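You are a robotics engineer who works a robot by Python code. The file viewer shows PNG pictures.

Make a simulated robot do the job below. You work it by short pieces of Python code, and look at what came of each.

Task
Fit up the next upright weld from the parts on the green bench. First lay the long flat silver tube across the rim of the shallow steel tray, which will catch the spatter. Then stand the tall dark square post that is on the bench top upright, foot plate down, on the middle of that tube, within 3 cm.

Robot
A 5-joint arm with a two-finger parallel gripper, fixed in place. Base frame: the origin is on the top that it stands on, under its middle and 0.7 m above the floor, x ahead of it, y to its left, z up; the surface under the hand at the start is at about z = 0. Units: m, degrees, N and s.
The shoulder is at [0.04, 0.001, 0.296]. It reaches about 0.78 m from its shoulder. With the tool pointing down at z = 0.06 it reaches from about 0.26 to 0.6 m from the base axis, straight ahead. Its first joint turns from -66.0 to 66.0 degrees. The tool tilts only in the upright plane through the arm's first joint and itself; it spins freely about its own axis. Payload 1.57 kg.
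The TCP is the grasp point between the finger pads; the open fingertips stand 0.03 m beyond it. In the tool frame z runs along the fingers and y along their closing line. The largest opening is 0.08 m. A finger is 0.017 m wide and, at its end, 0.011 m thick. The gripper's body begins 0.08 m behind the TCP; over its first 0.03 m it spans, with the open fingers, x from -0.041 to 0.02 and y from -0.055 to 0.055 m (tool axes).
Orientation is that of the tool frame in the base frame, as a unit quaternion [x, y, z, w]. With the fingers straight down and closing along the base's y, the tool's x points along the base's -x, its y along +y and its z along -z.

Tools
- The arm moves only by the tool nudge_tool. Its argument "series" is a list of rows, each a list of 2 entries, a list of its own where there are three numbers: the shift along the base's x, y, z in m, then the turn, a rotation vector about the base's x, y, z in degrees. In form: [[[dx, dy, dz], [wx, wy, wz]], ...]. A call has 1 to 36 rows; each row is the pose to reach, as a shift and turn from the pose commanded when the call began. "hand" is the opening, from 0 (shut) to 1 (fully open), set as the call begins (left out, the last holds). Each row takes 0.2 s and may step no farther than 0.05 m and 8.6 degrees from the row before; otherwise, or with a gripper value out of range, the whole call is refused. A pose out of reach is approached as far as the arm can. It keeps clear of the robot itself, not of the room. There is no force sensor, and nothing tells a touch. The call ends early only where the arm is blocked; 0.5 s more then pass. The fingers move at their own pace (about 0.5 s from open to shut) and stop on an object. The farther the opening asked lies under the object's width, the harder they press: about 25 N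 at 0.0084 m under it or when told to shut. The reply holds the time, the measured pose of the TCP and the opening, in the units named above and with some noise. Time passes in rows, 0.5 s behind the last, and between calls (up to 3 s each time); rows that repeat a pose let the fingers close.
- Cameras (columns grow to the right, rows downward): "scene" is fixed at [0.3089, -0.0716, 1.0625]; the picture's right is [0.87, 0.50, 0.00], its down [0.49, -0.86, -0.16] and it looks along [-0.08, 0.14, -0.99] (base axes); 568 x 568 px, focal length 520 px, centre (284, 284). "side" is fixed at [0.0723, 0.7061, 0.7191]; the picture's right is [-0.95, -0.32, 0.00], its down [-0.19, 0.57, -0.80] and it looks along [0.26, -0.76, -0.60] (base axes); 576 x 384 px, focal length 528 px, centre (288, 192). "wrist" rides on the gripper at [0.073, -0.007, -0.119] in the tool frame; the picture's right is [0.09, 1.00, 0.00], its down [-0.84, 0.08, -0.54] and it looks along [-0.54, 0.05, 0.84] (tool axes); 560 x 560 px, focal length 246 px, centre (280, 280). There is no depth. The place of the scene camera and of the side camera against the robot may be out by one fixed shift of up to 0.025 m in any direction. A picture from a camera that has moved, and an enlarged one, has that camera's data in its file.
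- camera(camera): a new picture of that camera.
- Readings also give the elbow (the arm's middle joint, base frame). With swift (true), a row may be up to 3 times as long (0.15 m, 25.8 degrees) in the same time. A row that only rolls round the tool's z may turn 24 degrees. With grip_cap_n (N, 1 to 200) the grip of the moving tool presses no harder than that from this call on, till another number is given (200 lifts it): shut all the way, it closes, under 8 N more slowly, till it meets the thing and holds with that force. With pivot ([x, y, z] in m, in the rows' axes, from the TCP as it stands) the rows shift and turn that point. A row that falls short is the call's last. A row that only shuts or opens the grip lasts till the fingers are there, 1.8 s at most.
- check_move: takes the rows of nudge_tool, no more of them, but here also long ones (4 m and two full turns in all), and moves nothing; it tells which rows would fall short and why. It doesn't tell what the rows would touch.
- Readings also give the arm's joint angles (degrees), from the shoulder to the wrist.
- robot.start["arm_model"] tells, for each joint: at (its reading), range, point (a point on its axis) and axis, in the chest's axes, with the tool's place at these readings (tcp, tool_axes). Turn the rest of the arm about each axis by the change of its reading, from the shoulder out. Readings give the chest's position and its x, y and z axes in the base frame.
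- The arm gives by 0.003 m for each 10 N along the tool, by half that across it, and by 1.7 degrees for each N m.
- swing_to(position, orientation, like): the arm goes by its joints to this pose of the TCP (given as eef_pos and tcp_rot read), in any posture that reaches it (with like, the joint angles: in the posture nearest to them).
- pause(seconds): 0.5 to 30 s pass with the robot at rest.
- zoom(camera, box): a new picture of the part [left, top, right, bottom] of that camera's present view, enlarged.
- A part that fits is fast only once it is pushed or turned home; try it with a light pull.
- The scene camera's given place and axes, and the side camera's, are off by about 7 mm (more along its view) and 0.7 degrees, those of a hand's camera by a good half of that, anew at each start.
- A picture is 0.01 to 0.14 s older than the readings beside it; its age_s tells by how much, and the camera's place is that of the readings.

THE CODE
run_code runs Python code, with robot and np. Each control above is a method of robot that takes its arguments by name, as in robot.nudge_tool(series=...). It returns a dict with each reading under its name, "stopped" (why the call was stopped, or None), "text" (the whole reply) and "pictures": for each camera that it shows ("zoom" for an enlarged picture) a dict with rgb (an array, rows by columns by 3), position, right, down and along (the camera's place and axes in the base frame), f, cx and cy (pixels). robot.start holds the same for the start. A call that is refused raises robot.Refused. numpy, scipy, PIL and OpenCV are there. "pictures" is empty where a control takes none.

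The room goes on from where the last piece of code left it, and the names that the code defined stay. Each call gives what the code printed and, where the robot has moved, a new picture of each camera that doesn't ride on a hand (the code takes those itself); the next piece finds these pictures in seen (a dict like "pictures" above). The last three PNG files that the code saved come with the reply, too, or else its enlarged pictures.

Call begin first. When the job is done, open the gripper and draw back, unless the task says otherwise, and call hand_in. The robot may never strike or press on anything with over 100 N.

Request:
begin()

```text
The code runs in /workdir/runs/start0.
clock: 0.0
eef_pos: [0.3601, 0.0105, 0.3606]
tcp_rot: [0.002, 1.0, 0.001, -0.001]
opening: 0.0802
joint angles: [-1.8, -1.4, 0.0, 92.0, 0.0, 89.4, 1.8]
elbow: [0.0568, 0.0022, 0.5548]
chest position: [-0.0004, -0.0004, 0.2963]
chest axes: [[1.0, -0.0004, 0.0], [0.0004, 1.0, 0.0], [0.0, 0.0, 1.0]]
at 0 s; pictures: scene, side
```

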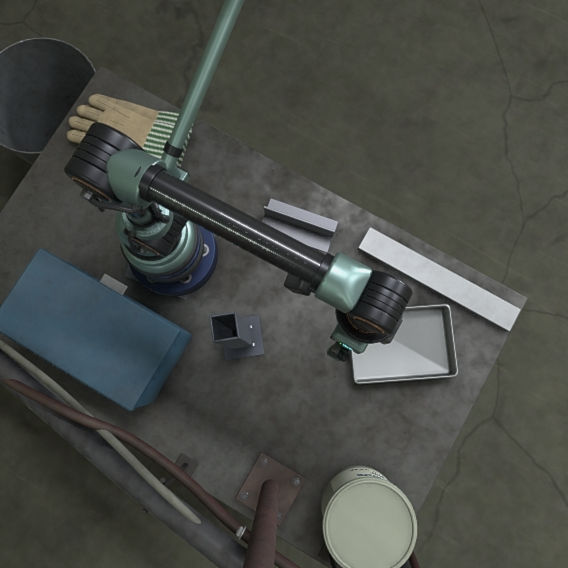

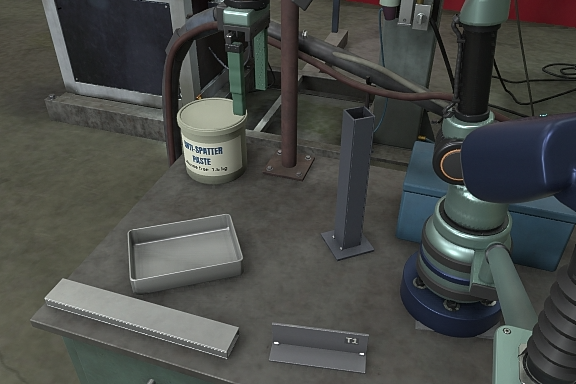

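```python
import json
from PIL import Image
print({k:v for k,v in robot.start.items() if k!='pictures'})
for k,p in robot.start['pictures'].items():
    print(k,{a:b for a,b in p.items() if a!='rgb'})
w=robot.camera(camera='wrist')
print(w['text'])
p=w['pictures']['wrist']; print({a:b for a,b in p.items() if a!='rgb'})
Image.fromarray(p['rgb']).save('w0.png')
z=robot.zoom(camera='scene',box=[330,200,540,410]); Image.fromarray(z['pictures']['zoom']['rgb']).save('z1.png'); print(z['text'])
z=robot.zoom(camera='side',box=[20,180,280,384]); Image.fromarray(z['pictures']['zoom']['rgb']).save('z2.png'); print(z['text'])
```

```text
{'stopped': None, 'text': 'clock: 0.0\neef_pos: [0.3601, 0.0105, 0.3606]\ntcp_rot: [0.002, 1.0, 0.001, -0.001]\nopening: 0.0802\njoint angles: [-1.8, -1.4, 0.0, 92.0, 0.0, 89.4, 1.8]\nelbow: [0.0568, 0.0022, 0.5548]\nchest position: [-0.0004, -0.0004, 0.2963]\nchest axes: [[1.0, -0.0004, 0.0], [0.0004, 1.0, 0.0], [0.0, 0.0, 1.0]]', 'clock': 0.0, 'eef_pos': [0.3601, 0.0105, 0.3606], 'tcp_rot': [0.002, 1.0, 0.001, -0.001], 'opening': 0.0802, 'joint angles': [-1.8, -1.4, 0.0, 92.0, 0.0, 89.4, 1.8], 'elbow': [0.0568, 0.0022, 0.5548], 'chest position': [-0.0004, -0.0004, 0.2963], 'chest axes': [[1.0, -0.0004, 0.0], [0.0004, 1.0, 0.0], [0.0, 0.0, 1.0]], 'arm_model': {'at': [-1.77, -1.37, 0.0, 91.99, -0.01, 89.37, 1.8], 'range': [[-64.0, 64.0], [-84.0, 118.0], [0.0, 0.0], [2.0, 147.0], [0.0, 0.0], [-107.0, 124.0], [-172.0, 172.0]], 'point': [[0.0, 0.0, -0.106], [0.04, 0.0012, 0.0], [0.0381, 0.0012, 0.0773], [0.0577, 0.0018, 0.2581], [0.1546, 0.0048, 0.2809], [0.3602, 0.0111, 0.2787], [0.3602, 0.0111, 0.2187]], 'axis': [[0.0, 0.0, -1.0], [-0.0309, 0.9995, 0.0], [0.0, 0.0, 0.0], [-0.0309, 0.9995, 0.0], [0.0, 0.0, 0.0], [-0.0309, 0.9995, 0.0], [0.0001, 0.0,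 -1.0]], 'slides': [False, False, False, False, False, False, False], 'tcp': [0.3602, 0.0111, 0.0637], 'tool_axes': [[-1.0, 0.0005, -0.0001], [0.0005, 1.0, 0.0], [0.0001, 0.0, -1.0]]}}
scene {'position': array([ 0.3089, -0.0716,  1.0625]), 'right': array([0.8676, 0.4973, 0.    ]), 'down': array([ 0.4911, -0.8568, -0.1574]), 'along': array([-0.0783,  0.1365, -0.9875]), 'f': 520.2, 'cx': 284.0, 'cy': 284.0, 'age_s': 0.032}
wrist {'position': array([0.2866, 0.005 , 0.4793]), 'right': array([-9.090e-02,  9.958e-01, -1.000e-04]), 'down': array([0.8367, 0.0764, 0.5422]), 'along': array([ 0.54  ,  0.0491, -0.8402]), 'f': 245.7, 'cx': 280.0, 'cy': 280.0, 'age_s': 0.025}
side {'position': array([0.0723, 0.7061, 0.7191]), 'right': array([-0.9477, -0.319 ,  0.    ]), 'down': array([-0.1908,  0.5669, -0.8014]), 'along': array([ 0.2557, -0.7595, -0.5981]), 'f': 527.5, 'cx': 288.0, 'cy': 192.0, 'age_s': 0.043}
taken
{'position': array([0.2866, 0.005 , 0.4793]), 'right': array([-9.090e-02,  9.958e-01, -1.000e-04]), 'down': array([0.8367, 0.0764, 0.5422]), 'along': array([ 0.54  ,  0.0491, -0.8402]), 'f': 245.7, 'cx': 280.0, 'cy': 280.0, 'age_s': 0.025}
2.70 times; it has an f, cx and cy of its own
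1.88 times; it has an f, cx and cy of its own
at 0 s; pictures: w0.png, z1.png, z2.png
```

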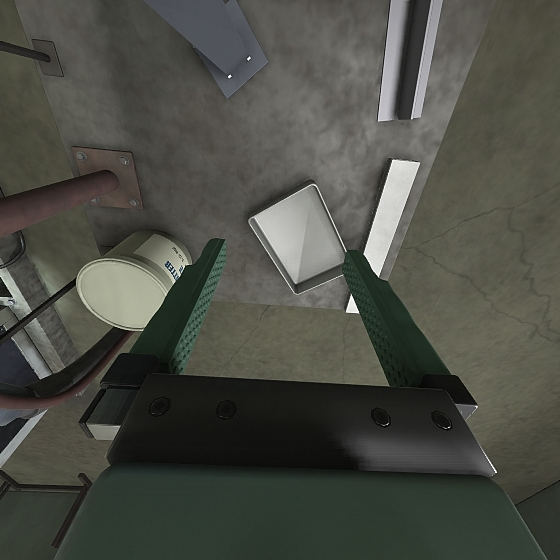

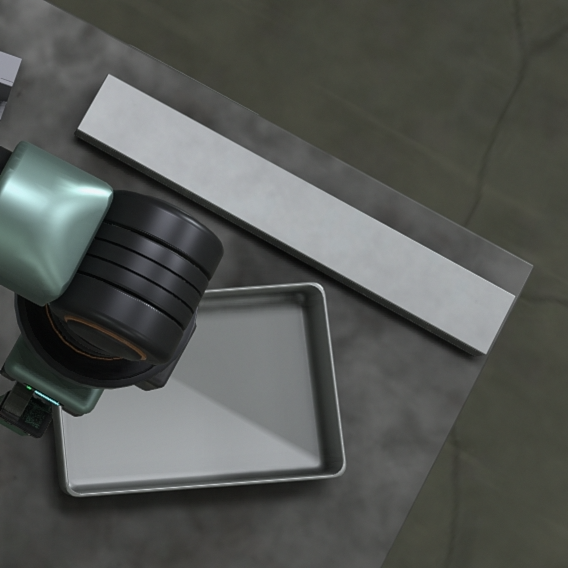

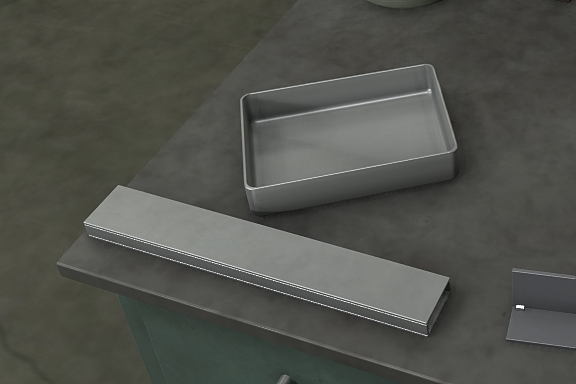

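```python
from scipy.spatial.transform import Rotation as Rot
import cv2
def ray(p,u,v):
    d=np.array(p['along'])+np.array(p['right'])*(u-p['cx'])/p['f']+np.array(p['down'])*(v-p['cy'])/p['f']
    return np.array(p['position']),d/np.linalg.norm(d)
def onz(p,u,v,z=0):
    o,d=ray(p,u,v); return o+d*(z-o[2])/d[2]
def proj(p,X):
    d=np.array(X)-p['position']; a=d@p['along']
    return np.array([p['cx']+p['f']*(d@p['right'])/a,p['cy']+p['f']*(d@p['down'])/a])
def tri(*obs):
    A=np.zeros((3,3));b=np.zeros(3);R=[]
    for p,u,v in obs:
        o,d=ray(p,u,v);M=np.eye(3)-np.outer(d,d);A+=M;b+=M@o;R.append((o,M))
    X=np.linalg.solve(A,b)
    return X,[round(float(np.linalg.norm(M@(X-o))),4) for o,M in R]
def zoom(cam,box,name=None):
    p=robot.zoom(camera=cam,box=box)['pictures']['zoom']
    if name: Image.fromarray(p['rgb']).save(name)
    return p
def cam(c,name=None):
    p=robot.camera(camera=c)['pictures'][c]
    if name: Image.fromarray(p['rgb']).save(name)
    return p
np.set_printoptions(precision=4,suppress=True)
W0=p
S0=robot.start['pictures']['scene'];D0=robot.start['pictures']['side']
zs1=zoom('scene',[330,200,540,410]);zd1=zoom('side',[20,180,280,384])
zs2=zoom('scene',[190,290,290,390],'a.png')
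zd2=zoom('side',[270,90,420,270],'b.png')
zw=zoom('wrist',[130,0,290,130],'c.png')
for q in (zs2,zd2,zw): print(q['rgb'].shape,q['f'],q['cx'],q['cy'])
```

```text
(568, 568, 3) 2954.5 533.9 -34.1
(384, 576, 3) 1125.4 166.4 217.6
(560, 560, 3) 859.9 525.0 980.0
at 0 s; pictures: a.png, b.png, c.png
```

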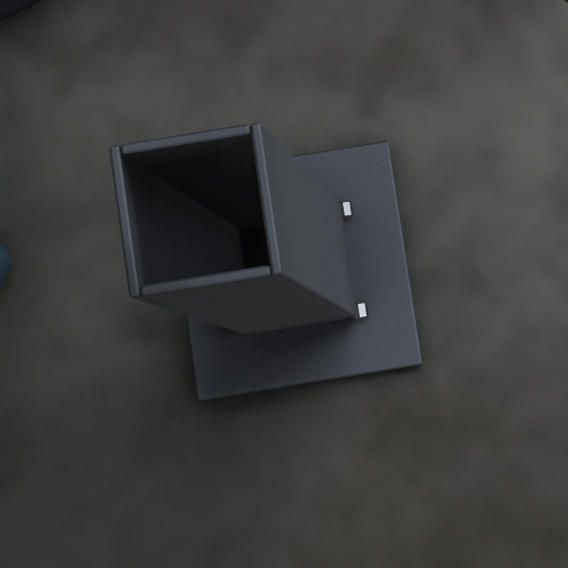

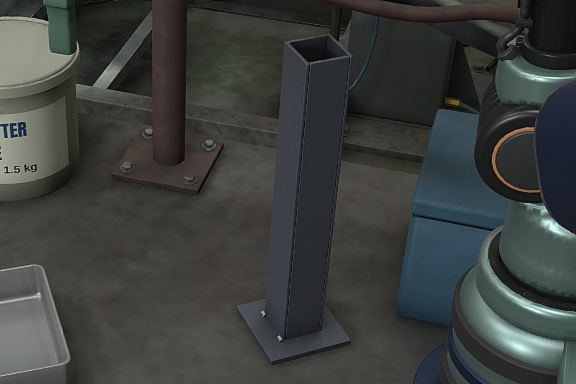

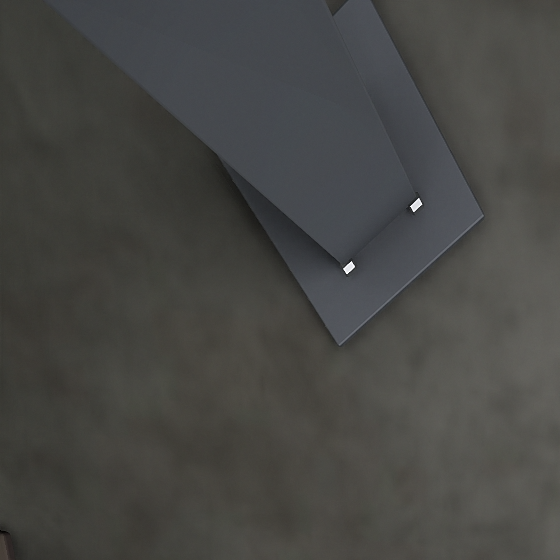

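```python
print('plateA',tri((zs2,388,143),(zd2,272,361)),tri((zs2,388,143),(zw,483,215)),tri((zd2,272,361),(zw,483,215)))
print('plateB',tri((zs2,421,363),(zd2,237,306)),tri((zs2,421,363),(zw,340,344)),tri((zd2,237,306),(zw,340,344)))
for s,d in [((258,124),(309,62)),((277,273),(285,41)),((133,297),(330,35)),((112,147),(351,55))]:
    print('top',tri((zs2,*s),(zd2,*d)))
for s,d in [((108,73),(427,322)),((77,130),(449,278)),((484,352),(120,185)),((516,296),(84,223))]:
    print('tube',tri((zs1,*s),(zd1,*d)))
print(tri((zd1,427,322),(W0,420,162)),tri((zd1,449,278),(W0,392,159)))
for s,d in [((321,284),(247,189)),((345,473),(241,95)),((68,495),(432,65))]:
    print('tray',tri((zs1,*s),(zd1,*d)))
for u,v in [(388,143),(421,363),(199,399)]: print(onz(zs2,u,v,0.005))
for u,v in [(483,215),(340,344)]: print(onz(zw,u,v,0.005))
for u,v in [(272,361),(237,306),(350,341)]: print(onz(zd2,u,v,0.005))
```

```text
plateA (array([ 0.2137, -0.0082,  0.0219]), [0.0005, 0.0005]) (array([ 0.2219, -0.0136,  0.0762]), [0.0042, 0.0042]) (array([ 0.2161, -0.0188,  0.0115]), [0.0002, 0.0002])
plateB (array([ 0.2627, -0.069 ,  0.0222]), [0.0007, 0.0007]) (array([ 0.2653, -0.0693,  0.0631]), [0.0014, 0.0014]) (array([ 0.265 , -0.0778,  0.0143]), [0.0006, 0.0006])
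top (array([ 0.2087, -0.0378,  0.3065]), [0.0008, 0.0008])
top (array([ 0.2333, -0.0679,  0.3051]), [0.002, 0.002])
top (array([ 0.2035, -0.0917,  0.3035]), [0.0011, 0.0011])
top (array([ 0.1801, -0.0613,  0.3055]), [0.0019, 0.0019])
tube (array([0.3214, 0.2586, 0.0382]), [0.0007, 0.0007])
tube (array([0.3225, 0.2095, 0.0353]), [0.0011, 0.0011])
tube (array([0.6573, 0.2103, 0.0386]), [0.0004, 0.0004])
tube (array([0.6598, 0.2591, 0.037 ]), [0.0001, 0.0001])
(array([0.3254, 0.2473, 0.0211]), [0.0029, 0.0029]) (array([0.3256, 0.1988, 0.0207]), [0.0033, 0.0033])
tray (array([0.5283, 0.1911, 0.0572]), [0.0007, 0.0007])
tray (array([0.6039, 0.0801, 0.0579]), [0.0012, 0.0012])
tray (array([ 0.4423, -0.0303,  0.054 ]), [0.0008, 0.0008])
[ 0.2116 -0.0073  0.005 ]
[ 0.2613 -0.0691  0.005 ]
[ 0.1994 -0.1192  0.005 ]
[ 0.2149 -0.0192  0.005 ]
[ 0.2639 -0.0797  0.005 ]
[ 0.2176 -0.0253  0.005 ]
[ 0.2681 -0.0879  0.005 ]
[ 0.1558 -0.074   0.005 ]
at 0 s; pictures: none, as the robot has not moved
```

```python
CMD={'p':np.array([0.3601,0.0107,0.3603]),'yaw':0.0}
R0=Rot.from_quat([0,1,0,0])
LAST={}
def state(r):
    R=Rot.from_quat(r['tcp_rot'])*R0.inv()
    return f"pos {np.array(r['eef_pos'])} rot {R.as_rotvec(degrees=True).round(2)} open {r['opening']} j {r['joint angles']} stop {r['stopped']}"
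def rows(p,yaw,step=0.025,astep=5,hold=1):
    dp=np.array(p,float)-CMD['p'];dy=yaw-CMD['yaw']
    n=int(max(2,np.ceil(1.5*max(np.linalg.norm(dp)/step,abs(dy)/astep))))
    n=min(n,36-hold)
    t=np.arange(1,n+1)/n; s=3*t**2-2*t**3
    s=list(s)+[1.0]*hold
    return [[(dp*k).tolist(),[0,0,float(dy*k)]] for k in s]
def goto(p,yaw=None,step=0.025,astep=5,hold=1,**kw):
    if yaw is None: yaw=CMD['yaw']
    r=robot.nudge_tool(series=rows(p,yaw,step,astep,hold),**kw)
    CMD['p']=np.array(p,float);CMD['yaw']=yaw
    LAST['r']=r
    print(state(r))
    if r['stopped']: print(r['text']); raise RuntimeError('stopped')
    return r
def chk(p,yaw):
    print(robot.check_move(series=[[(np.array(p)-CMD['p']).tolist(),[0,0,yaw-CMD['yaw']]]])['text'])
for P,y in [((0.49,0.22,0.01),0),((0.49,0.22,0.2),0),((0.49,0.07,0.06),-55),((0.208,-0.075,0.26),-51),((0.208,-0.075,0.36),-51),((0.208,-0.075,0.26),39),((0.49,0.07,0.37),-55)]:
    print(P,y);chk(P,y)
V={}
def snap(k,save=True):
    robot.pause(seconds=0.5)
    r=robot.camera(camera='wrist');p=r['pictures']['wrist'];V[k]=p
    if save: Image.fromarray(p['rgb']).save(k+'.png')
    return p
V['w0']=W0
goto((0.44,0.15,0.25),0);snap('w1')
```

```text
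(0.49, 0.22, 0.01) 0
every row is in reach
(0.49, 0.22, 0.2) 0
every row is in reach
(0.49, 0.07, 0.06) -55
every row is in reach
(0.208, -0.075, 0.26) -51
every row is in reach
(0.208, -0.075, 0.36) -51
every row is in reach
(0.208, -0.075, 0.26) 39
every row is in reach
(0.49, 0.07, 0.37) -55
every row is in reach
pos [0.4411 0.1505 0.2489] rot [ 0.11  0.11 -0.11] open 0.0802 j [-18.9, 24.1, 0.0, 81.2, 0.0, 74.7, 18.9] stop None
at 3 s; pictures: scene, side, w1.png
```

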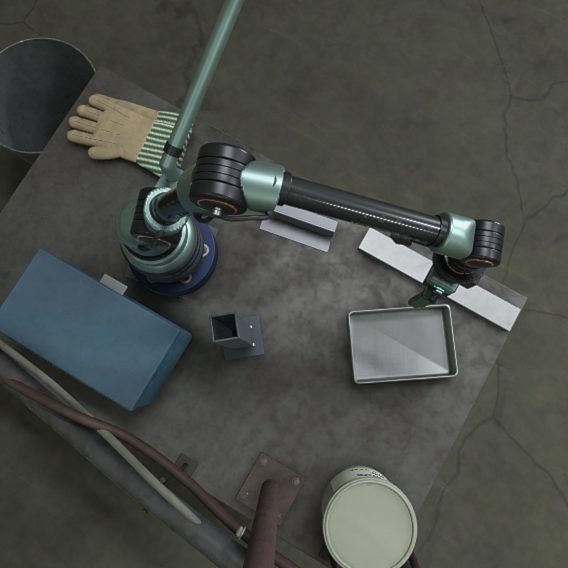

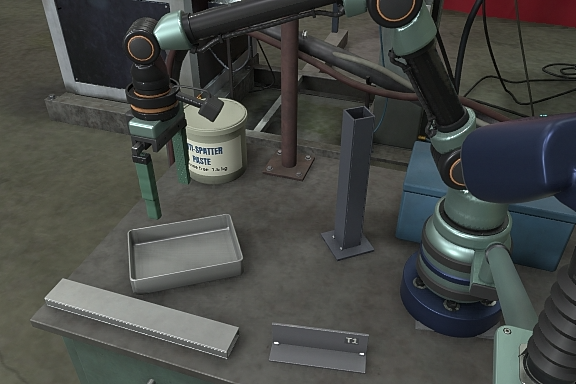

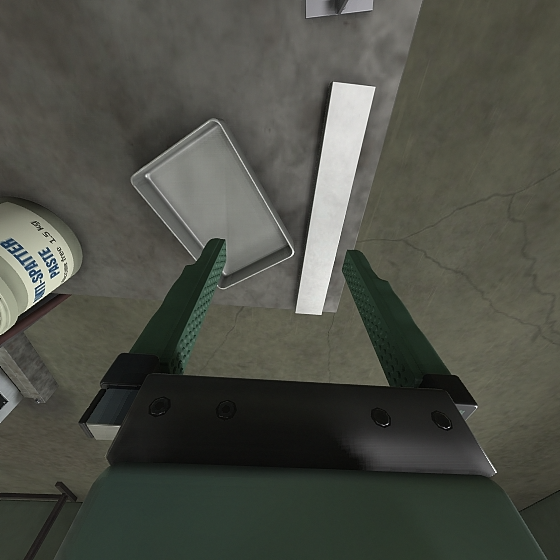

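```python
goto((0.50,0.22,0.17),0);snap('w2')
goto((0.48,0.14,0.20),90);snap('w3')
goto((0.46,0.12,0.20),-90);snap('w4')
```

```text
pos [0.5008 0.2207 0.1699] rot [ 0.11  0.11 -0.11] open 0.0802 j [-23.8, 49.1, 0.0, 57.4, 0.0, 73.6, 23.9] stop None
pos [0.4792 0.1406 0.1979] rot [ 0.13 -0.   90.  ] open 0.0802 j [-16.3, 35.1, 0.0, 74.5, 0.0, 70.5, -73.7] stop None
pos [0.4603 0.1203 0.1991] rot [  0.13   0.   -89.92] open 0.0802 j [-14.6, 29.3, 0.0, 83.3, 0.0, 67.3, 104.5] stop None
at 20 s; pictures: scene, side, w2.png, w3.png, w4.png
```

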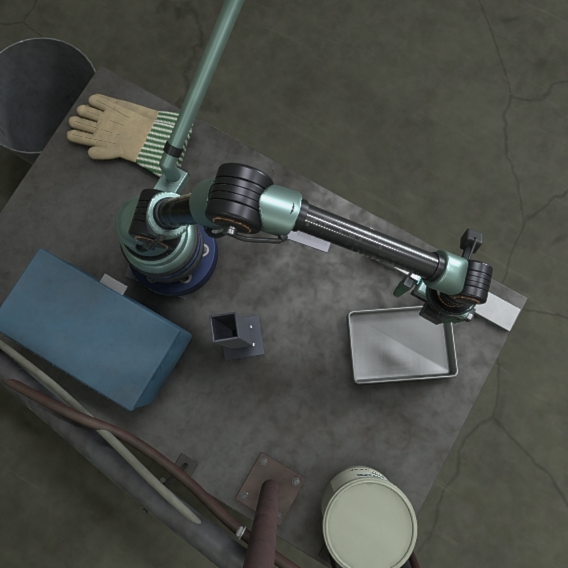

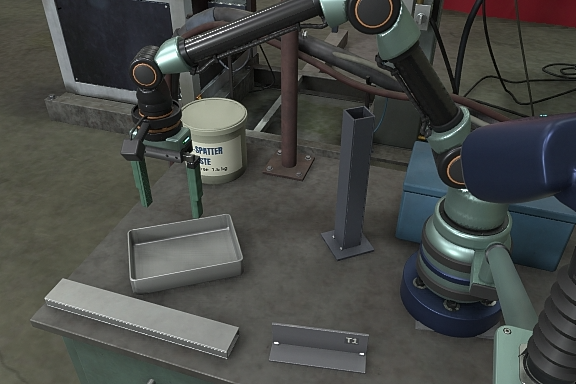

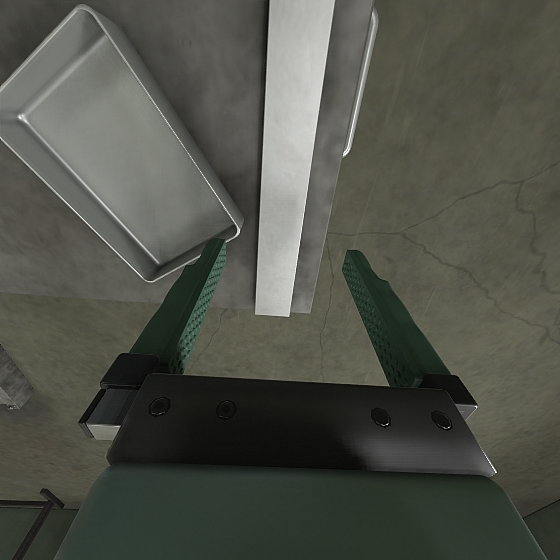

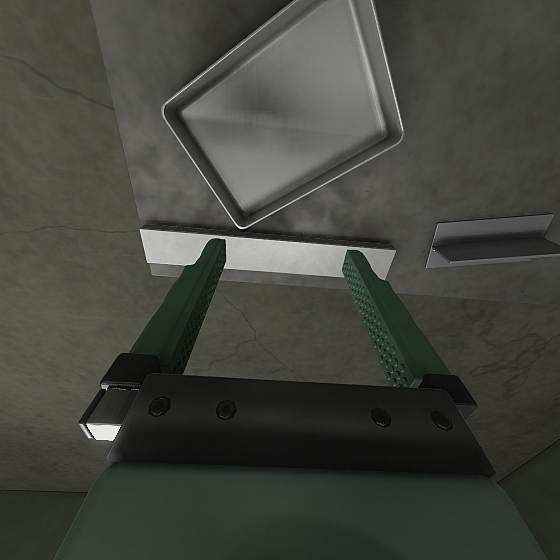

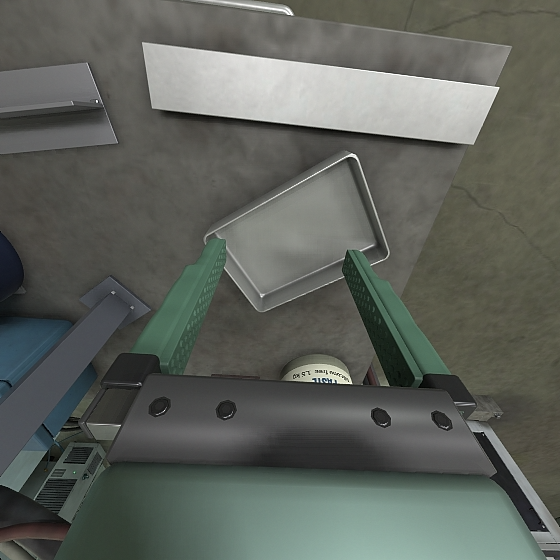

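```python
from scipy.optimize import least_squares
V.update(zs1=zs1,zs2=zs2,zd1=zd1,zd2=zd2,zw=zw)
KIND={'zs1':'s','zs2':'s','zd1':'d','zd2':'d'}
def refine(p,u,v,w=3):
    g=cv2.cvtColor(p['rgb'],cv2.COLOR_RGB2GRAY)
    c=np.array([[[u-.5,v-.5]]],np.float32)
    c=cv2.cornerSubPix(g,c,(w,w),(-1,-1),(3,40,0.01))[0,0]+0.5
    return (float(c[0]),float(c[1])) if np.hypot(c[0]-u,c[1]-v)<2 else (u,v)
OBS=[]
def add(view,ref=False,**pts):
    for n,(u,v) in pts.items():
        if ref: u,v=refine(V[view],u,v)
        OBS.append((view,n,u,v))
add('w0',True,T1=(420,162),T2=(392,159),T3=(346,312))
add('w1',True,T1=(375,86),T2=(333,82),T3=(296,313),T4=(322,314))
add('w2',True,T3=(255,314),T4=(290,316))
add('w3',True,T3=(140,229),T4=(147,262),T2=(396,250))
add('w4',True,T1=(142,42),T2=(153,108),T3=(474,144),T4=(499,87))
add('w4',False,A=(110,277),B=(151,309))
add('zw',False,A=(483,215),B=(340,344))
add('zs1',False,T1=(108,73),T2=(77,130),T3=(484,352),T4=(516,296))
add('zd1',False,T1=(427,322),T2=(449,278),T3=(120,185),T4=(84,223))
add('zs2',False,A=(388,143),B=(421,363),P1=(258,124),P2=(277,273),P3=(133,297),P4=(112,147))
add('zd2',False,A=(272,361),B=(237,306),P1=(309,62),P2=(285,41),P3=(330,35),P4=(351,55))
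CAL={k:np.zeros(6) for k in 'wsd'}
def corr(p,kind,cal=None):
    c=(cal or CAL)[kind]
    M=np.array([p['right'],p['down'],p['along']]).T
    q=dict(p);q['position']=np.array(p['position'])+(M@c[:3] if kind=='w' else c[:3])
    M2=M@Rot.from_rotvec(c[3:]).as_matrix()
    q['right'],q['down'],q['along']=M2.T
    return q
def bundle(verbose=True):
    names=sorted({o[1] for o in OBS})
    X0=[tri(*[(V[o[0]],o[2],o[3]) for o in OBS if o[1]==n])[0] for n in names]
    def un(x): return {k:x[6*i:6*i+6] for i,k in enumerate('wsd')},x[18:21],dict(zip(names,x[21:].reshape(-1,3)))
    def res(x):
        cal,sh,X=un(x);r=[]
        C={k:corr(V[k],KIND.get(k,'w'),cal) for k in {o[0] for o in OBS}}
        for k,n,u,v in OBS: r+=list((proj(C[k],X[n])-[u,v])/(0.8 if V[k]['f']<300 else 1.5))
        r+=list(cal['w'][:3]/0.003)+list(cal['w'][3:]/0.005)
        for k in 'sd': r+=list((cal[k][:3]-sh)/0.006)+list(cal[k][3:]/0.009)
        r+=list(sh/0.015)
        return np.array(r)
    s=least_squares(res,np.r_[np.zeros(21),np.ravel(X0)],x_scale=0.01)
    cal,sh,X=un(s.x);CAL.update(cal)
    if verbose:
        print(cal,sh)
        for n in names: print(n,X[n])
        r=s.fun[:2*len(OBS)].reshape(-1,2);print('rms',r.std(),[(o[0],o[1],q.round(1)) for o,q in zip(OBS,r) if abs(q).max()>1.5])
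    return X
X=bundle()
```

```text
{'w': array([-0.0035, -0.0027, -0.0023,  0.0004, -0.0026,  0.0008]), 's': array([ 0.0027, -0.0112, -0.0109, -0.0021, -0.0054,  0.0021]), 'd': array([-0.0019, -0.0103, -0.0129, -0.0021,  0.0027,  0.0018])} [ 0.0004 -0.01   -0.011 ]
A [ 0.211  -0.0238  0.0019]
B [ 0.2602 -0.0851  0.0007]
P1 [ 0.2067 -0.0523  0.2891]
P2 [ 0.2306 -0.083   0.2876]
P3 [ 0.2011 -0.1067  0.2858]
P4 [ 0.177  -0.0762  0.288 ]
T1 [0.3207 0.245  0.0174]
T2 [0.3207 0.1961 0.0164]
T3 [0.6587 0.1952 0.0187]
T4 [0.6601 0.2447 0.0175]
rms 0.4491719343149424 []
at 20 s; pictures: none, as the robot has not moved
```

```python
def C(k): return corr(V[k],KIND.get(k,'w'))
def ortho(p,c,z,half=0.13,res=0.0005,yaw=0):
    n=int(2*half/res);a=(np.arange(n)+.5)*res-half
    U,W=np.meshgrid(a,-a);cs,sn=np.cos(np.radians(yaw)),np.sin(np.radians(yaw))
    P=np.stack([c[0]+U*cs-W*sn,c[1]+U*sn+W*cs,np.full_like(U,z)],-1)-p['position']
    d=P@p['along']
    mu=p['cx']+p['f']*(P@p['right'])/d-.5;mv=p['cy']+p['f']*(P@p['down'])/d-.5
    im=cv2.remap(p['rgb'],mu.astype('f4'),mv.astype('f4'),cv2.INTER_CUBIC).copy()
    for k in np.arange(-0.2,0.21,0.05):
        if abs(k)<half:
            i=int((k+half)/res);im[i,::6]=(255,0,0);im[::6,i]=(255,0,0)
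    return im
for s,d in [((321,284),(247,189)),((345,473),(241,95)),((68,495),(432,65))]:
    print('tray',tri((C('zs1'),*s),(C('zd1'),*d)))
ims=[ortho(C(k),(0.486,0.067),0.038,yaw=34.4) for k in ['w1','w3','w4','zs1','zd1','w2']]
Image.fromarray(np.vstack([np.hstack(ims[:3]),np.hstack(ims[3:])])).save('o.png')
```

```text
tray (array([0.5284, 0.1765, 0.0375]), [0.0002, 0.0002])
tray (array([0.6043, 0.0646, 0.0383]), [0.0005, 0.0005])
tray (array([ 0.4414, -0.0463,  0.034 ]), [0.0001, 0.0001])
at 20 s; pictures: o.png
```

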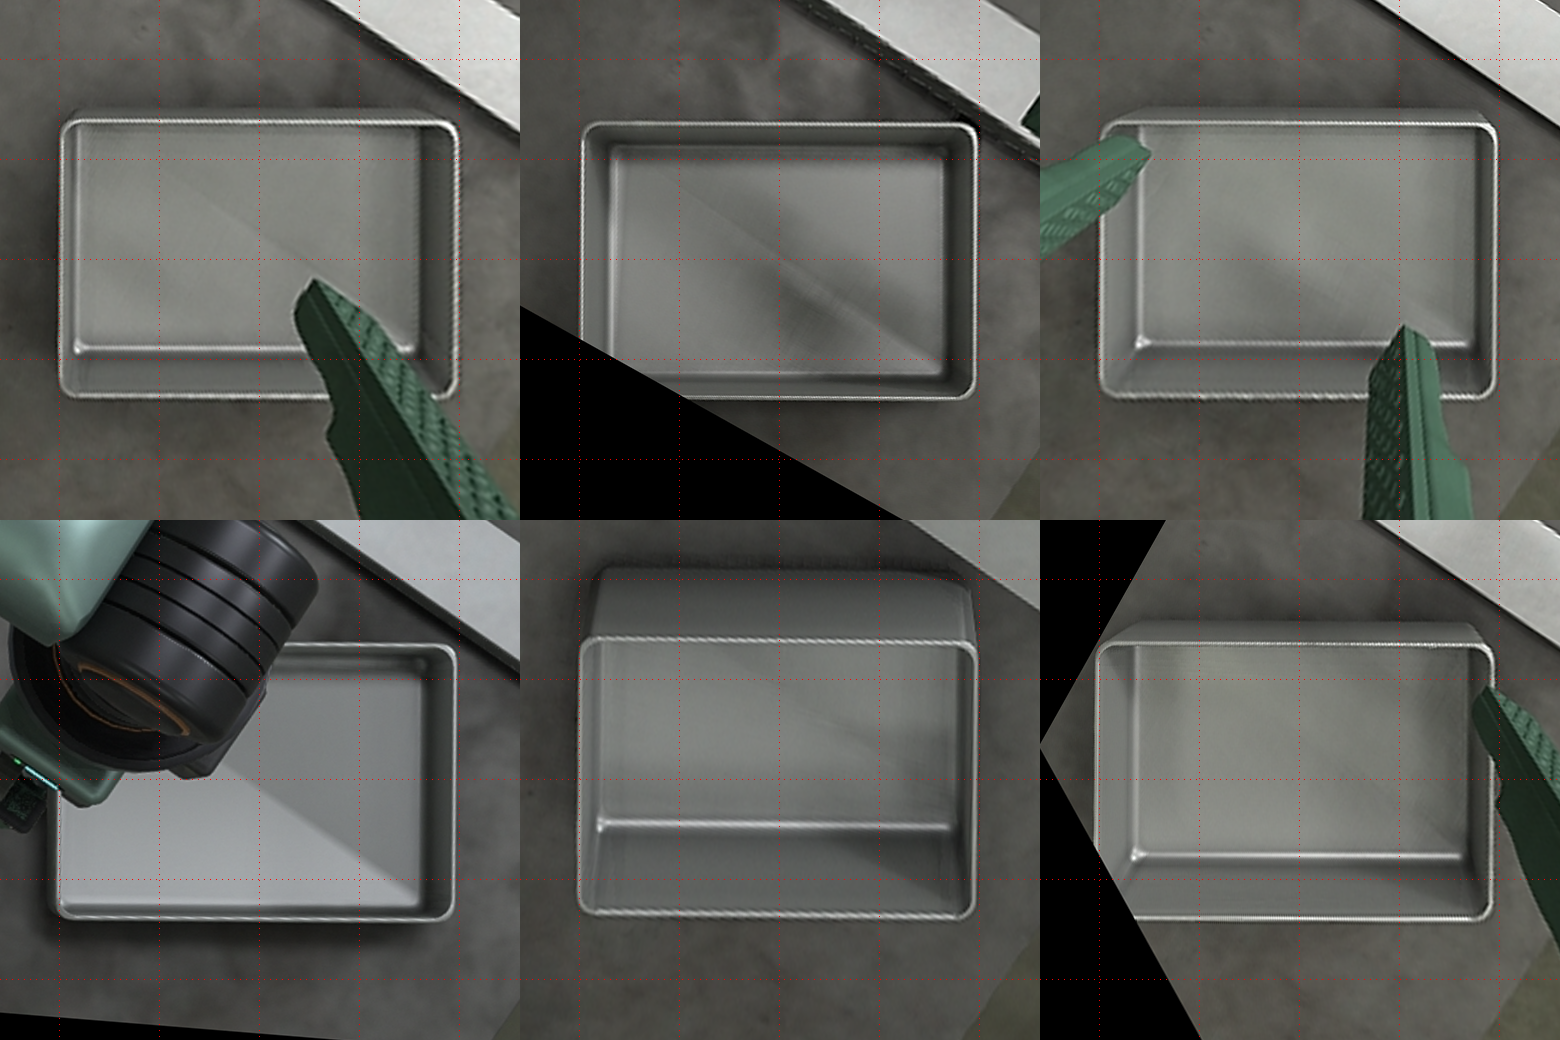

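```python
goto((0.49,0.22,0.17),0,hand=0.83)
goto((0.49,0.22,0.085),0)
snap('w5')
a=zoom('side',[100,250,250,370],'a.png')
b=zoom('side',[210,315,260,365],'b.png')
V['zd3']=b;KIND['zd3']='d'
for z in (0.0175,0,-0.003): print(z,proj(C('zd3'),[0.3207,0.245,z]))
```

```text
pos [0.4905 0.2206 0.1686] rot [0.   0.23 0.  ] open 0.0659 j [-24.2, 46.5, 0.0, 61.7, 0.0, 71.9, 24.2] stop None
pos [0.4904 0.22   0.0835] rot [-0.11  0.23  0.  ] open 0.0659 j [-24.2, 54.3, 0.0, 65.3, 0.0, 60.6, 24.3] stop None
0.0175 [223.9633 278.4078]
0 [229.9102 331.3509]
-0.003 [230.9146 340.2926]
at 28 s; pictures: scene, side, w5.png, a.png, b.png
```

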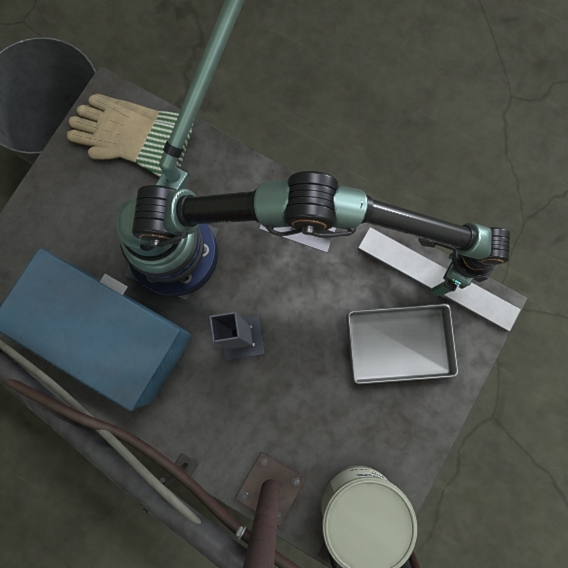

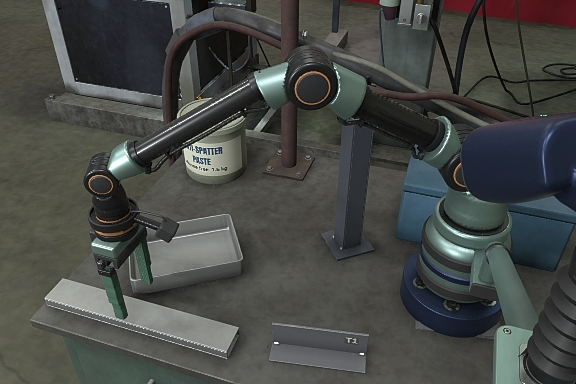

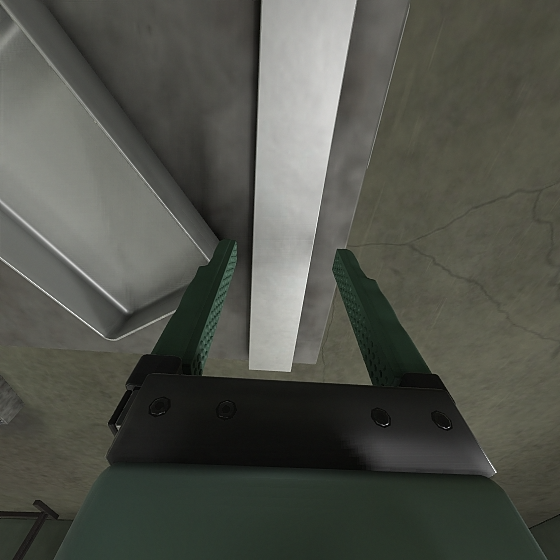

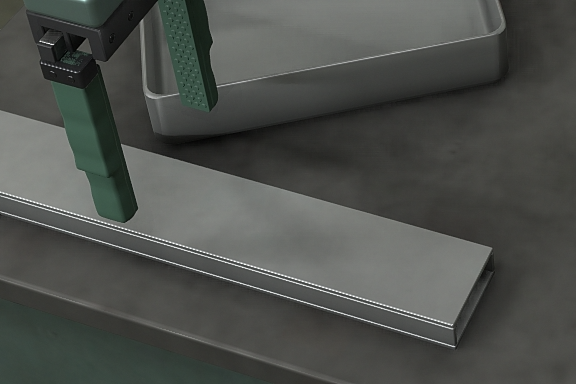

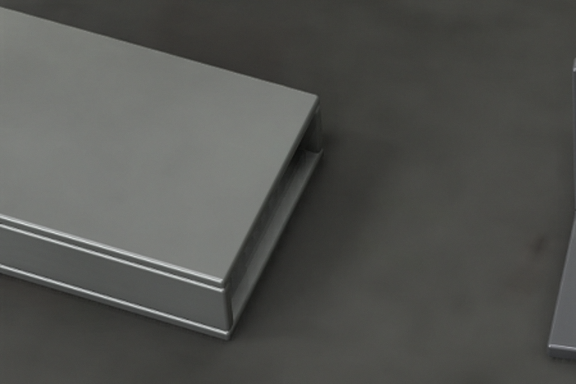

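```python
V['zd4']=a;KIND['zd4']='d'
e=np.array(LAST['r']['eef_pos'])
for d in [(0.0085,0.044,-0.03),(-0.0085,0.044,-0.03),(-0.0085,0.033,-0.03),(0.0085,-0.033,-0.03),(-0.0085,-0.033,-0.03)]:
    print(d,proj(C('zd4'),e+d))
for u,v in [(261,5),(356,5),(252,240),(313,240),(249,370),(291,372)]: print(onz(C('w5'),u,v,0.018))
print(proj(C('w5'),e+[0,-0.033,-0.03]),proj(C('w5'),e+[0,0.033,-0.03]),proj(C('w5'),e+[-0.0085,-0.033,-0.03]),proj(C('w5'),e+[-0.0085,0.033,-0.03]))
zz=zoom('wrist',[200,200,380,380],'a.png')
for d in [(-0.0085,-0.033,-0.03),(0.0085,-0.033,-0.03),(-0.0085,0.033,-0.03),(0.0085,0.033,-0.03)]: print(proj(corr(zz,'w'),e+d))
```

```text
(0.0085, 0.044, -0.03) [ 98.3648 212.8178]
(-0.0085, 0.044, -0.03) [128.5602 221.5071]
(-0.0085, 0.033, -0.03) [140.8463 204.7121]
(0.0085, -0.033, -0.03) [181.0792 103.0449]
(-0.0085, -0.033, -0.03) [209.6757 110.6232]
[0.3633 0.1956 0.018 ]
[0.3589 0.2451 0.018 ]
[0.4962 0.1948 0.018 ]
[0.4917 0.2442 0.018 ]
[0.6614 0.196  0.018 ]
[0.6604 0.2456 0.018 ]
[235.6313 252.2064] [331.5605 260.0948] [235.541  240.6302] [334.1303 248.9523]
[110.6012 126.4321]
[111.148  196.5277]
[417.2833 152.3197]
[401.7152 219.8217]
at 28 s; pictures: a.png
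```

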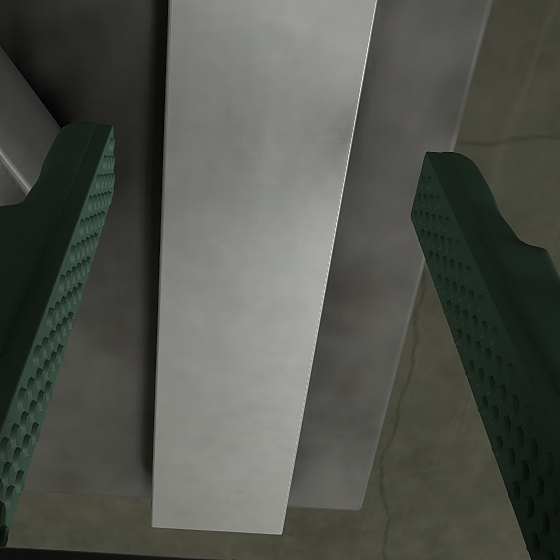

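```python
goto((0.49,0.22,0.035),0,step=0.01)
snap('w6')
a=zoom('side',[80,260,200,350],'a.png')
```

```text
pos [0.4898 0.2208 0.034 ] rot [0.   0.23 0.  ] open 0.0659 j [-24.2, 60.4, 0.0, 64.4, 0.0, 55.2, 24.3] stop None
at 30 s; pictures: scene, side, w6.png, a.png
```

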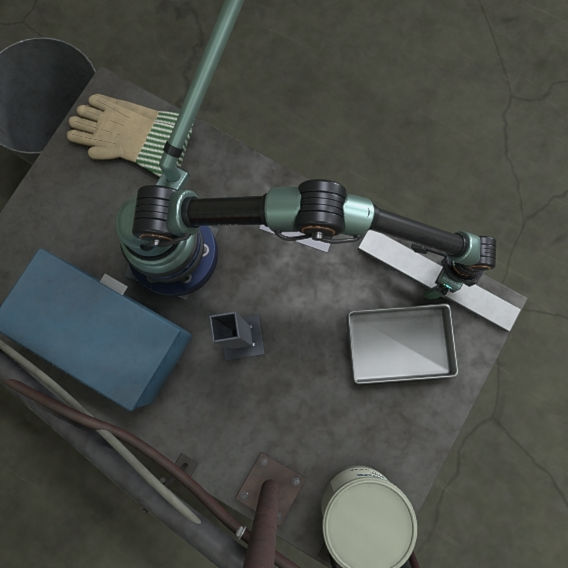

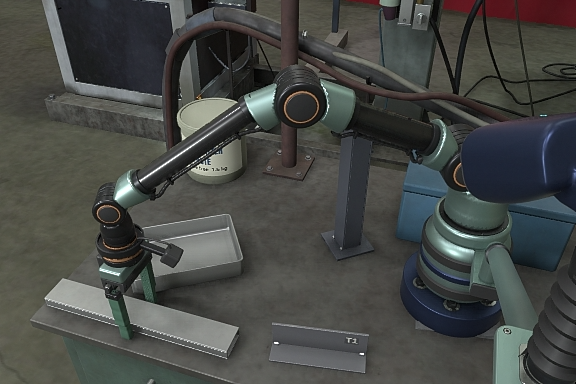

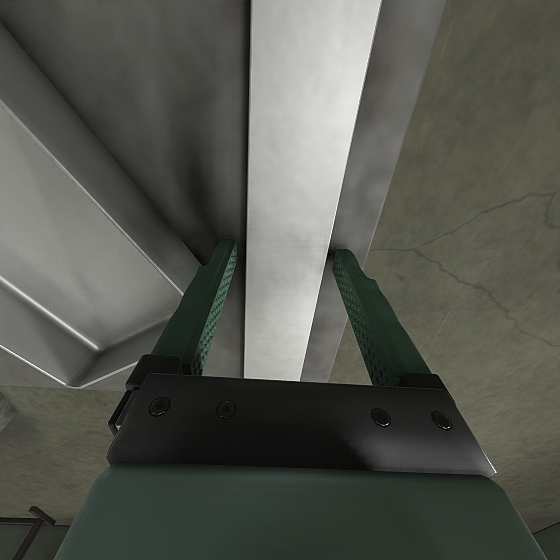

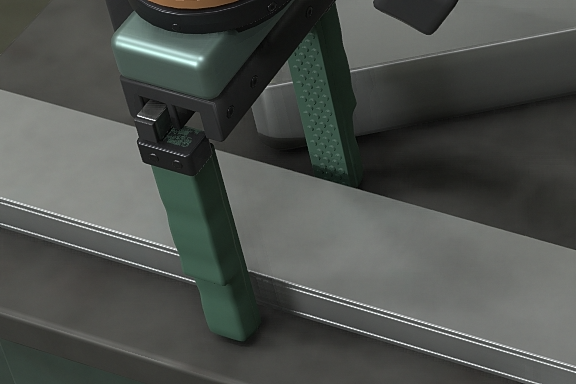

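```python
def grip(h,n=6,**kw):
    r=robot.nudge_tool(series=[[[0,0,0],[0,0,0]]]*n,hand=h,**kw);LAST['r']=r;print(state(r));return r
grip(0.66,3)
grip(0.0,6)
goto((0.49,0.22,0.055),0,step=0.005)
snap('w7')
a=zoom('side',[20,240,260,384],'a.png')
```

```text
pos [0.4897 0.2208 0.0342] rot [0.   0.23 0.  ] open 0.0529 j [-24.2, 60.4, 0.0, 64.5, 0.0, 55.2, 24.3] stop None
pos [0.4899 0.2203 0.0342] rot [0.   0.23 0.  ] open 0.0499 j [-24.2, 60.4, 0.0, 64.5, 0.0, 55.2, 24.2] stop None
pos [0.4911 0.2201 0.0532] rot [-0.11  0.23  0.  ] open 0.0499 j [-24.3, 57.9, 0.0, 64.9, 0.0, 57.4, 24.3] stop None
at 35 s; pictures: scene, side, w7.png, a.png
```

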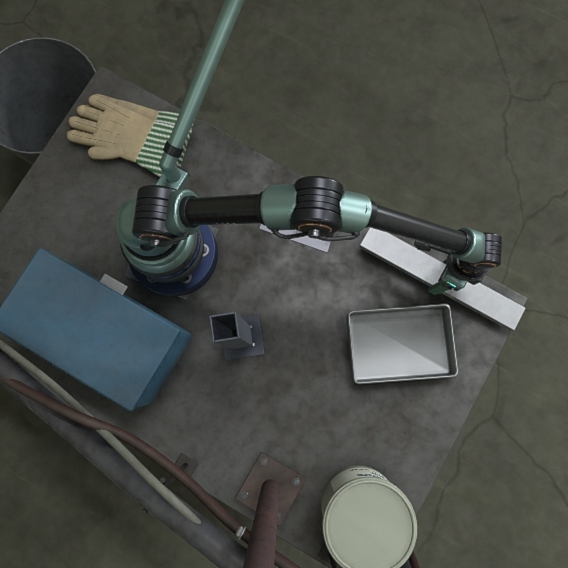

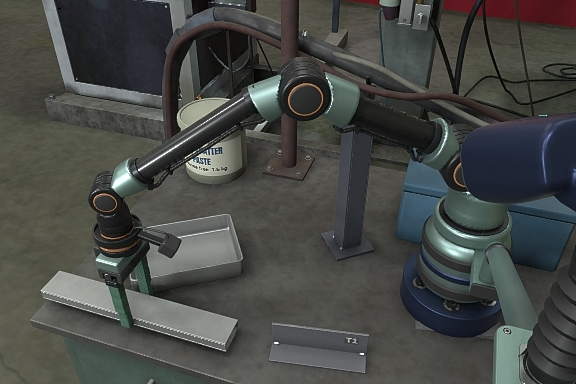

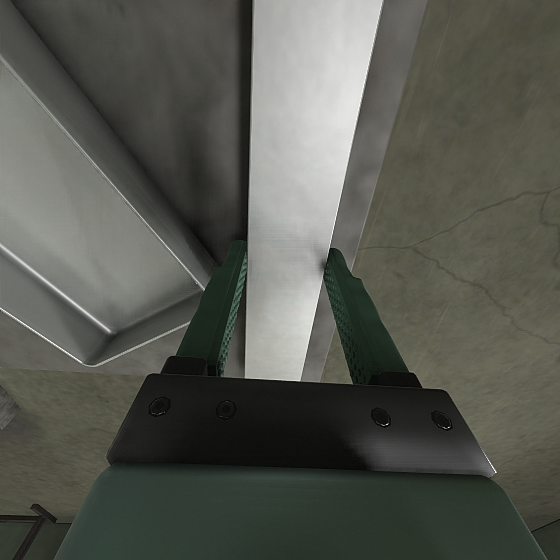

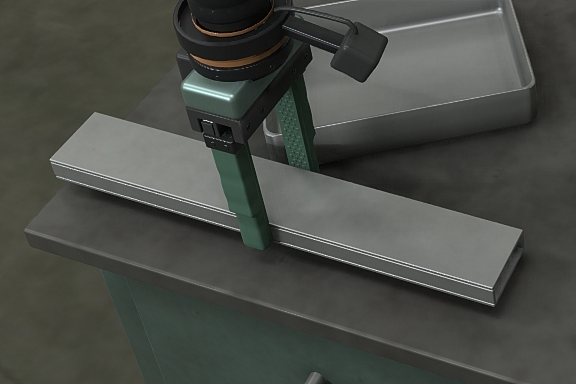

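```python
goto((0.49,0.22,0.125),0,step=0.012)
goto((0.486,0.067,0.125),-55.6,step=0.012,astep=3.5)
goto((0.486,0.067,0.09),-55.6,step=0.008)
snap('w8')
a=zoom('side',[60,170,300,330],'a.png')
b=zoom('scene',[310,240,500,430],'b.png')
```

```text
pos [0.4902 0.2204 0.1251] rot [-0.11  0.23  0.  ] open 0.0499 j [-24.2, 50.1, 0.0, 64.3, 0.0, 65.7, 24.2] stop None
pos [0.488  0.0677 0.1244] rot [ -0.12   0.12 -55.38] open 0.0499 j [-7.9, 39.6, 0.0, 82.3, 0.0, 58.2, 63.3] stop None
pos [0.4866 0.0671 0.0893] rot [  0.     0.12 -55.38] open 0.0499 j [-7.9, 43.5, 0.0, 83.2, 0.0, 53.4, 63.2] stop None
at 44 s; pictures: scene, side, w8.png, a.png, b.png
```

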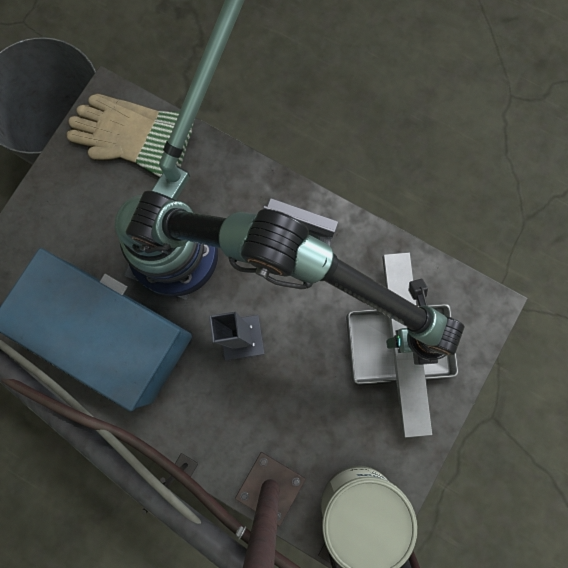

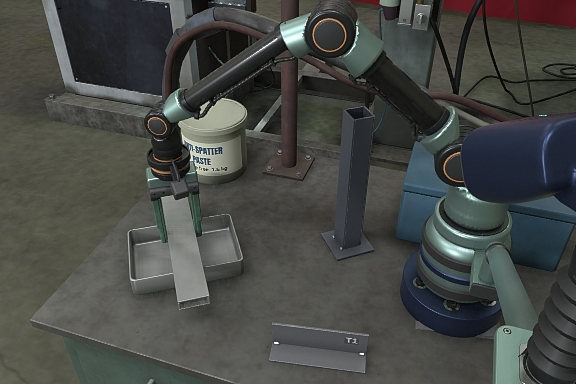

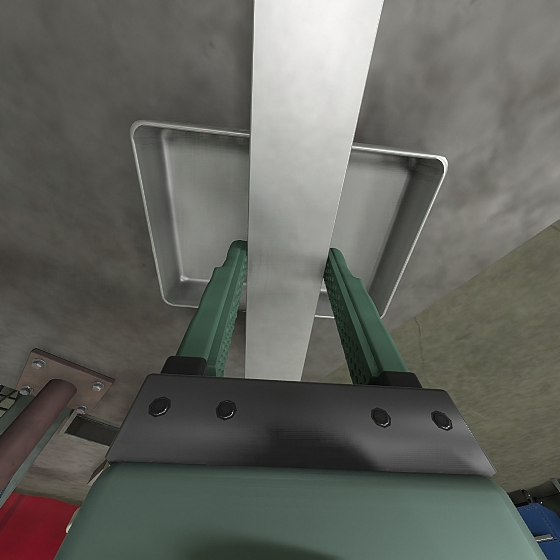

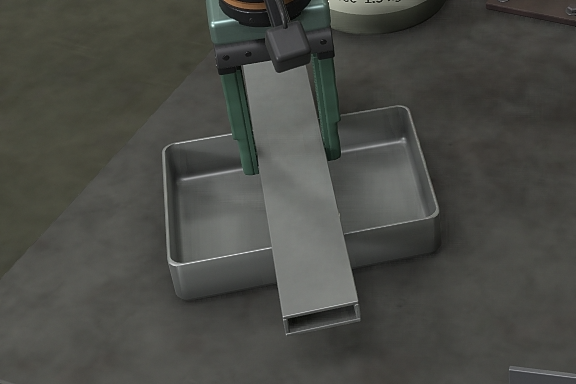

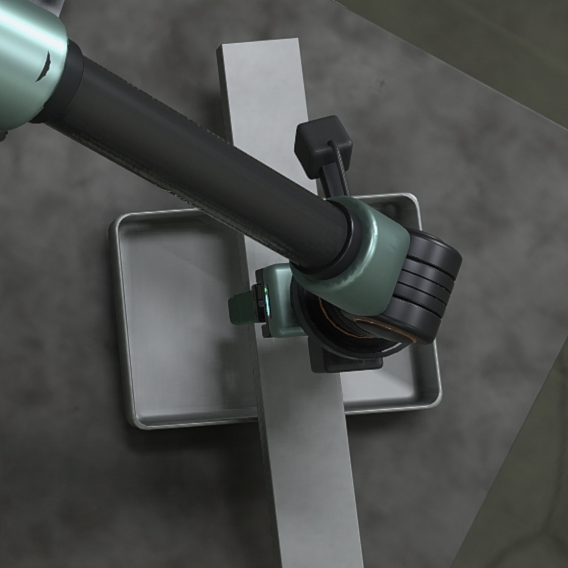

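```python
for z in (0.079,0.076,0.074):
    goto((0.486,0.067,z),-55.6,step=0.004)
    zoom('side',[150,250,240,320],f'a{int(z*1000)}.png')
```

```text
pos [0.486  0.0668 0.0773] rot [  0.     0.12 -55.38] open 0.0499 j [-7.9, 45.0, 0.0, 83.3, 0.0, 51.9, 63.3] stop None
pos [0.4856 0.0663 0.0756] rot [  0.     0.12 -55.38] open 0.0499 j [-7.9, 45.3, 0.0, 83.3, 0.0, 51.6, 63.2] stop None
pos [0.4853 0.0679 0.0748] rot [  0.     0.12 -55.38] open 0.0499 j [-7.9, 45.4, 0.0, 83.3, 0.0, 51.4, 63.2] stop None
at 47 s; pictures: scene, side, a79.png, a76.png, a74.png
```

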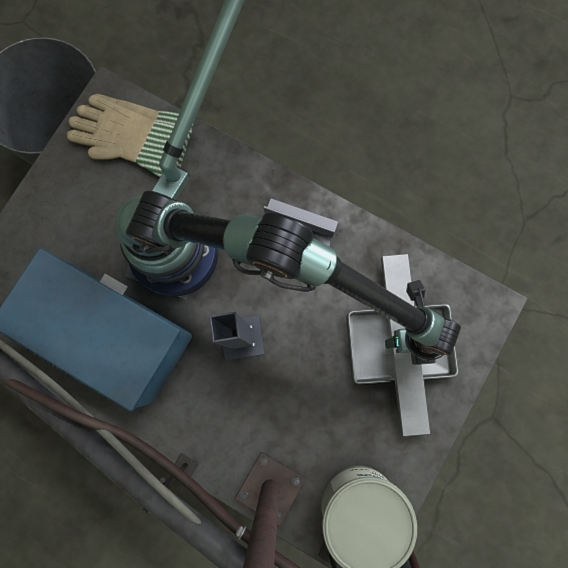

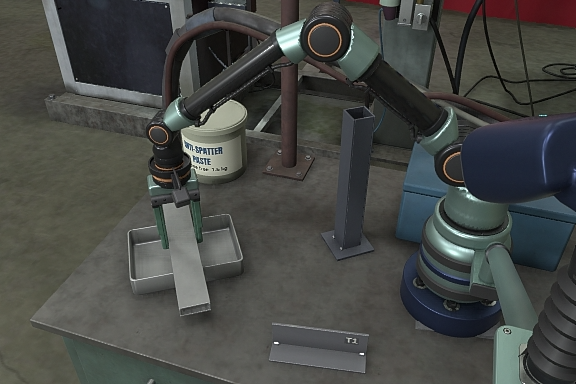

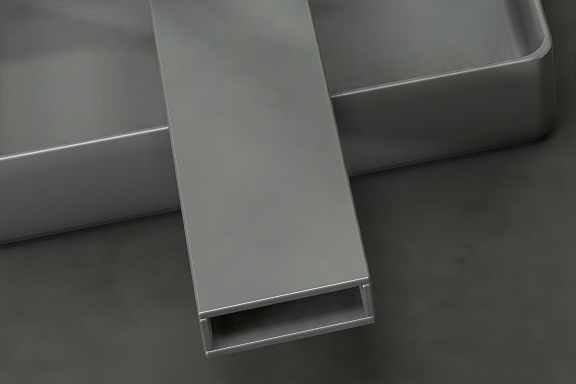

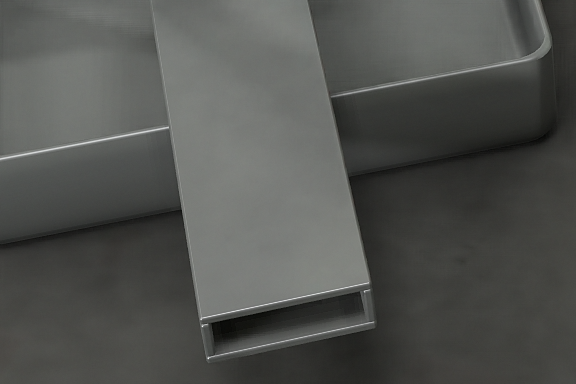

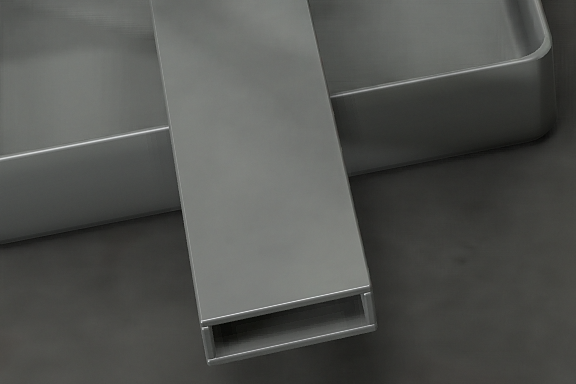

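```python
grip(0.68,3)
zoom('side',[150,250,240,320],'a.png')
grip(1.0,3)
goto((0.486,0.067,0.25),-55.6,step=0.015)
snap('w9')
goto((0.42,0.04,0.38),-55.6)
snap('w10')
```

```text
pos [0.4854 0.0682 0.0743] rot [  0.     0.   -55.69] open 0.0538 j [-7.9, 45.4, 0.0, 83.5, 0.0, 51.1, 63.5] stop None
pos [0.4854 0.0681 0.0743] rot [  0.     0.   -55.69] open 0.0801 j [-7.9, 45.4, 0.0, 83.5, 0.0, 51.1, 63.5] stop None
pos [0.4868 0.0674 0.2508] rot [  0.     0.   -55.69] open 0.0801 j [-7.9, 30.1, 0.0, 72.4, 0.0, 77.4, 63.5] stop None
pos [0.4188 0.0402 0.3795] rot [  0.     0.   -55.69] open 0.0801 j [-5.5, 13.3, 0.0, 71.1, 0.0, 95.5, 61.1] stop None
at 57 s; pictures: scene, side, a.png, w9.png, w10.png
```

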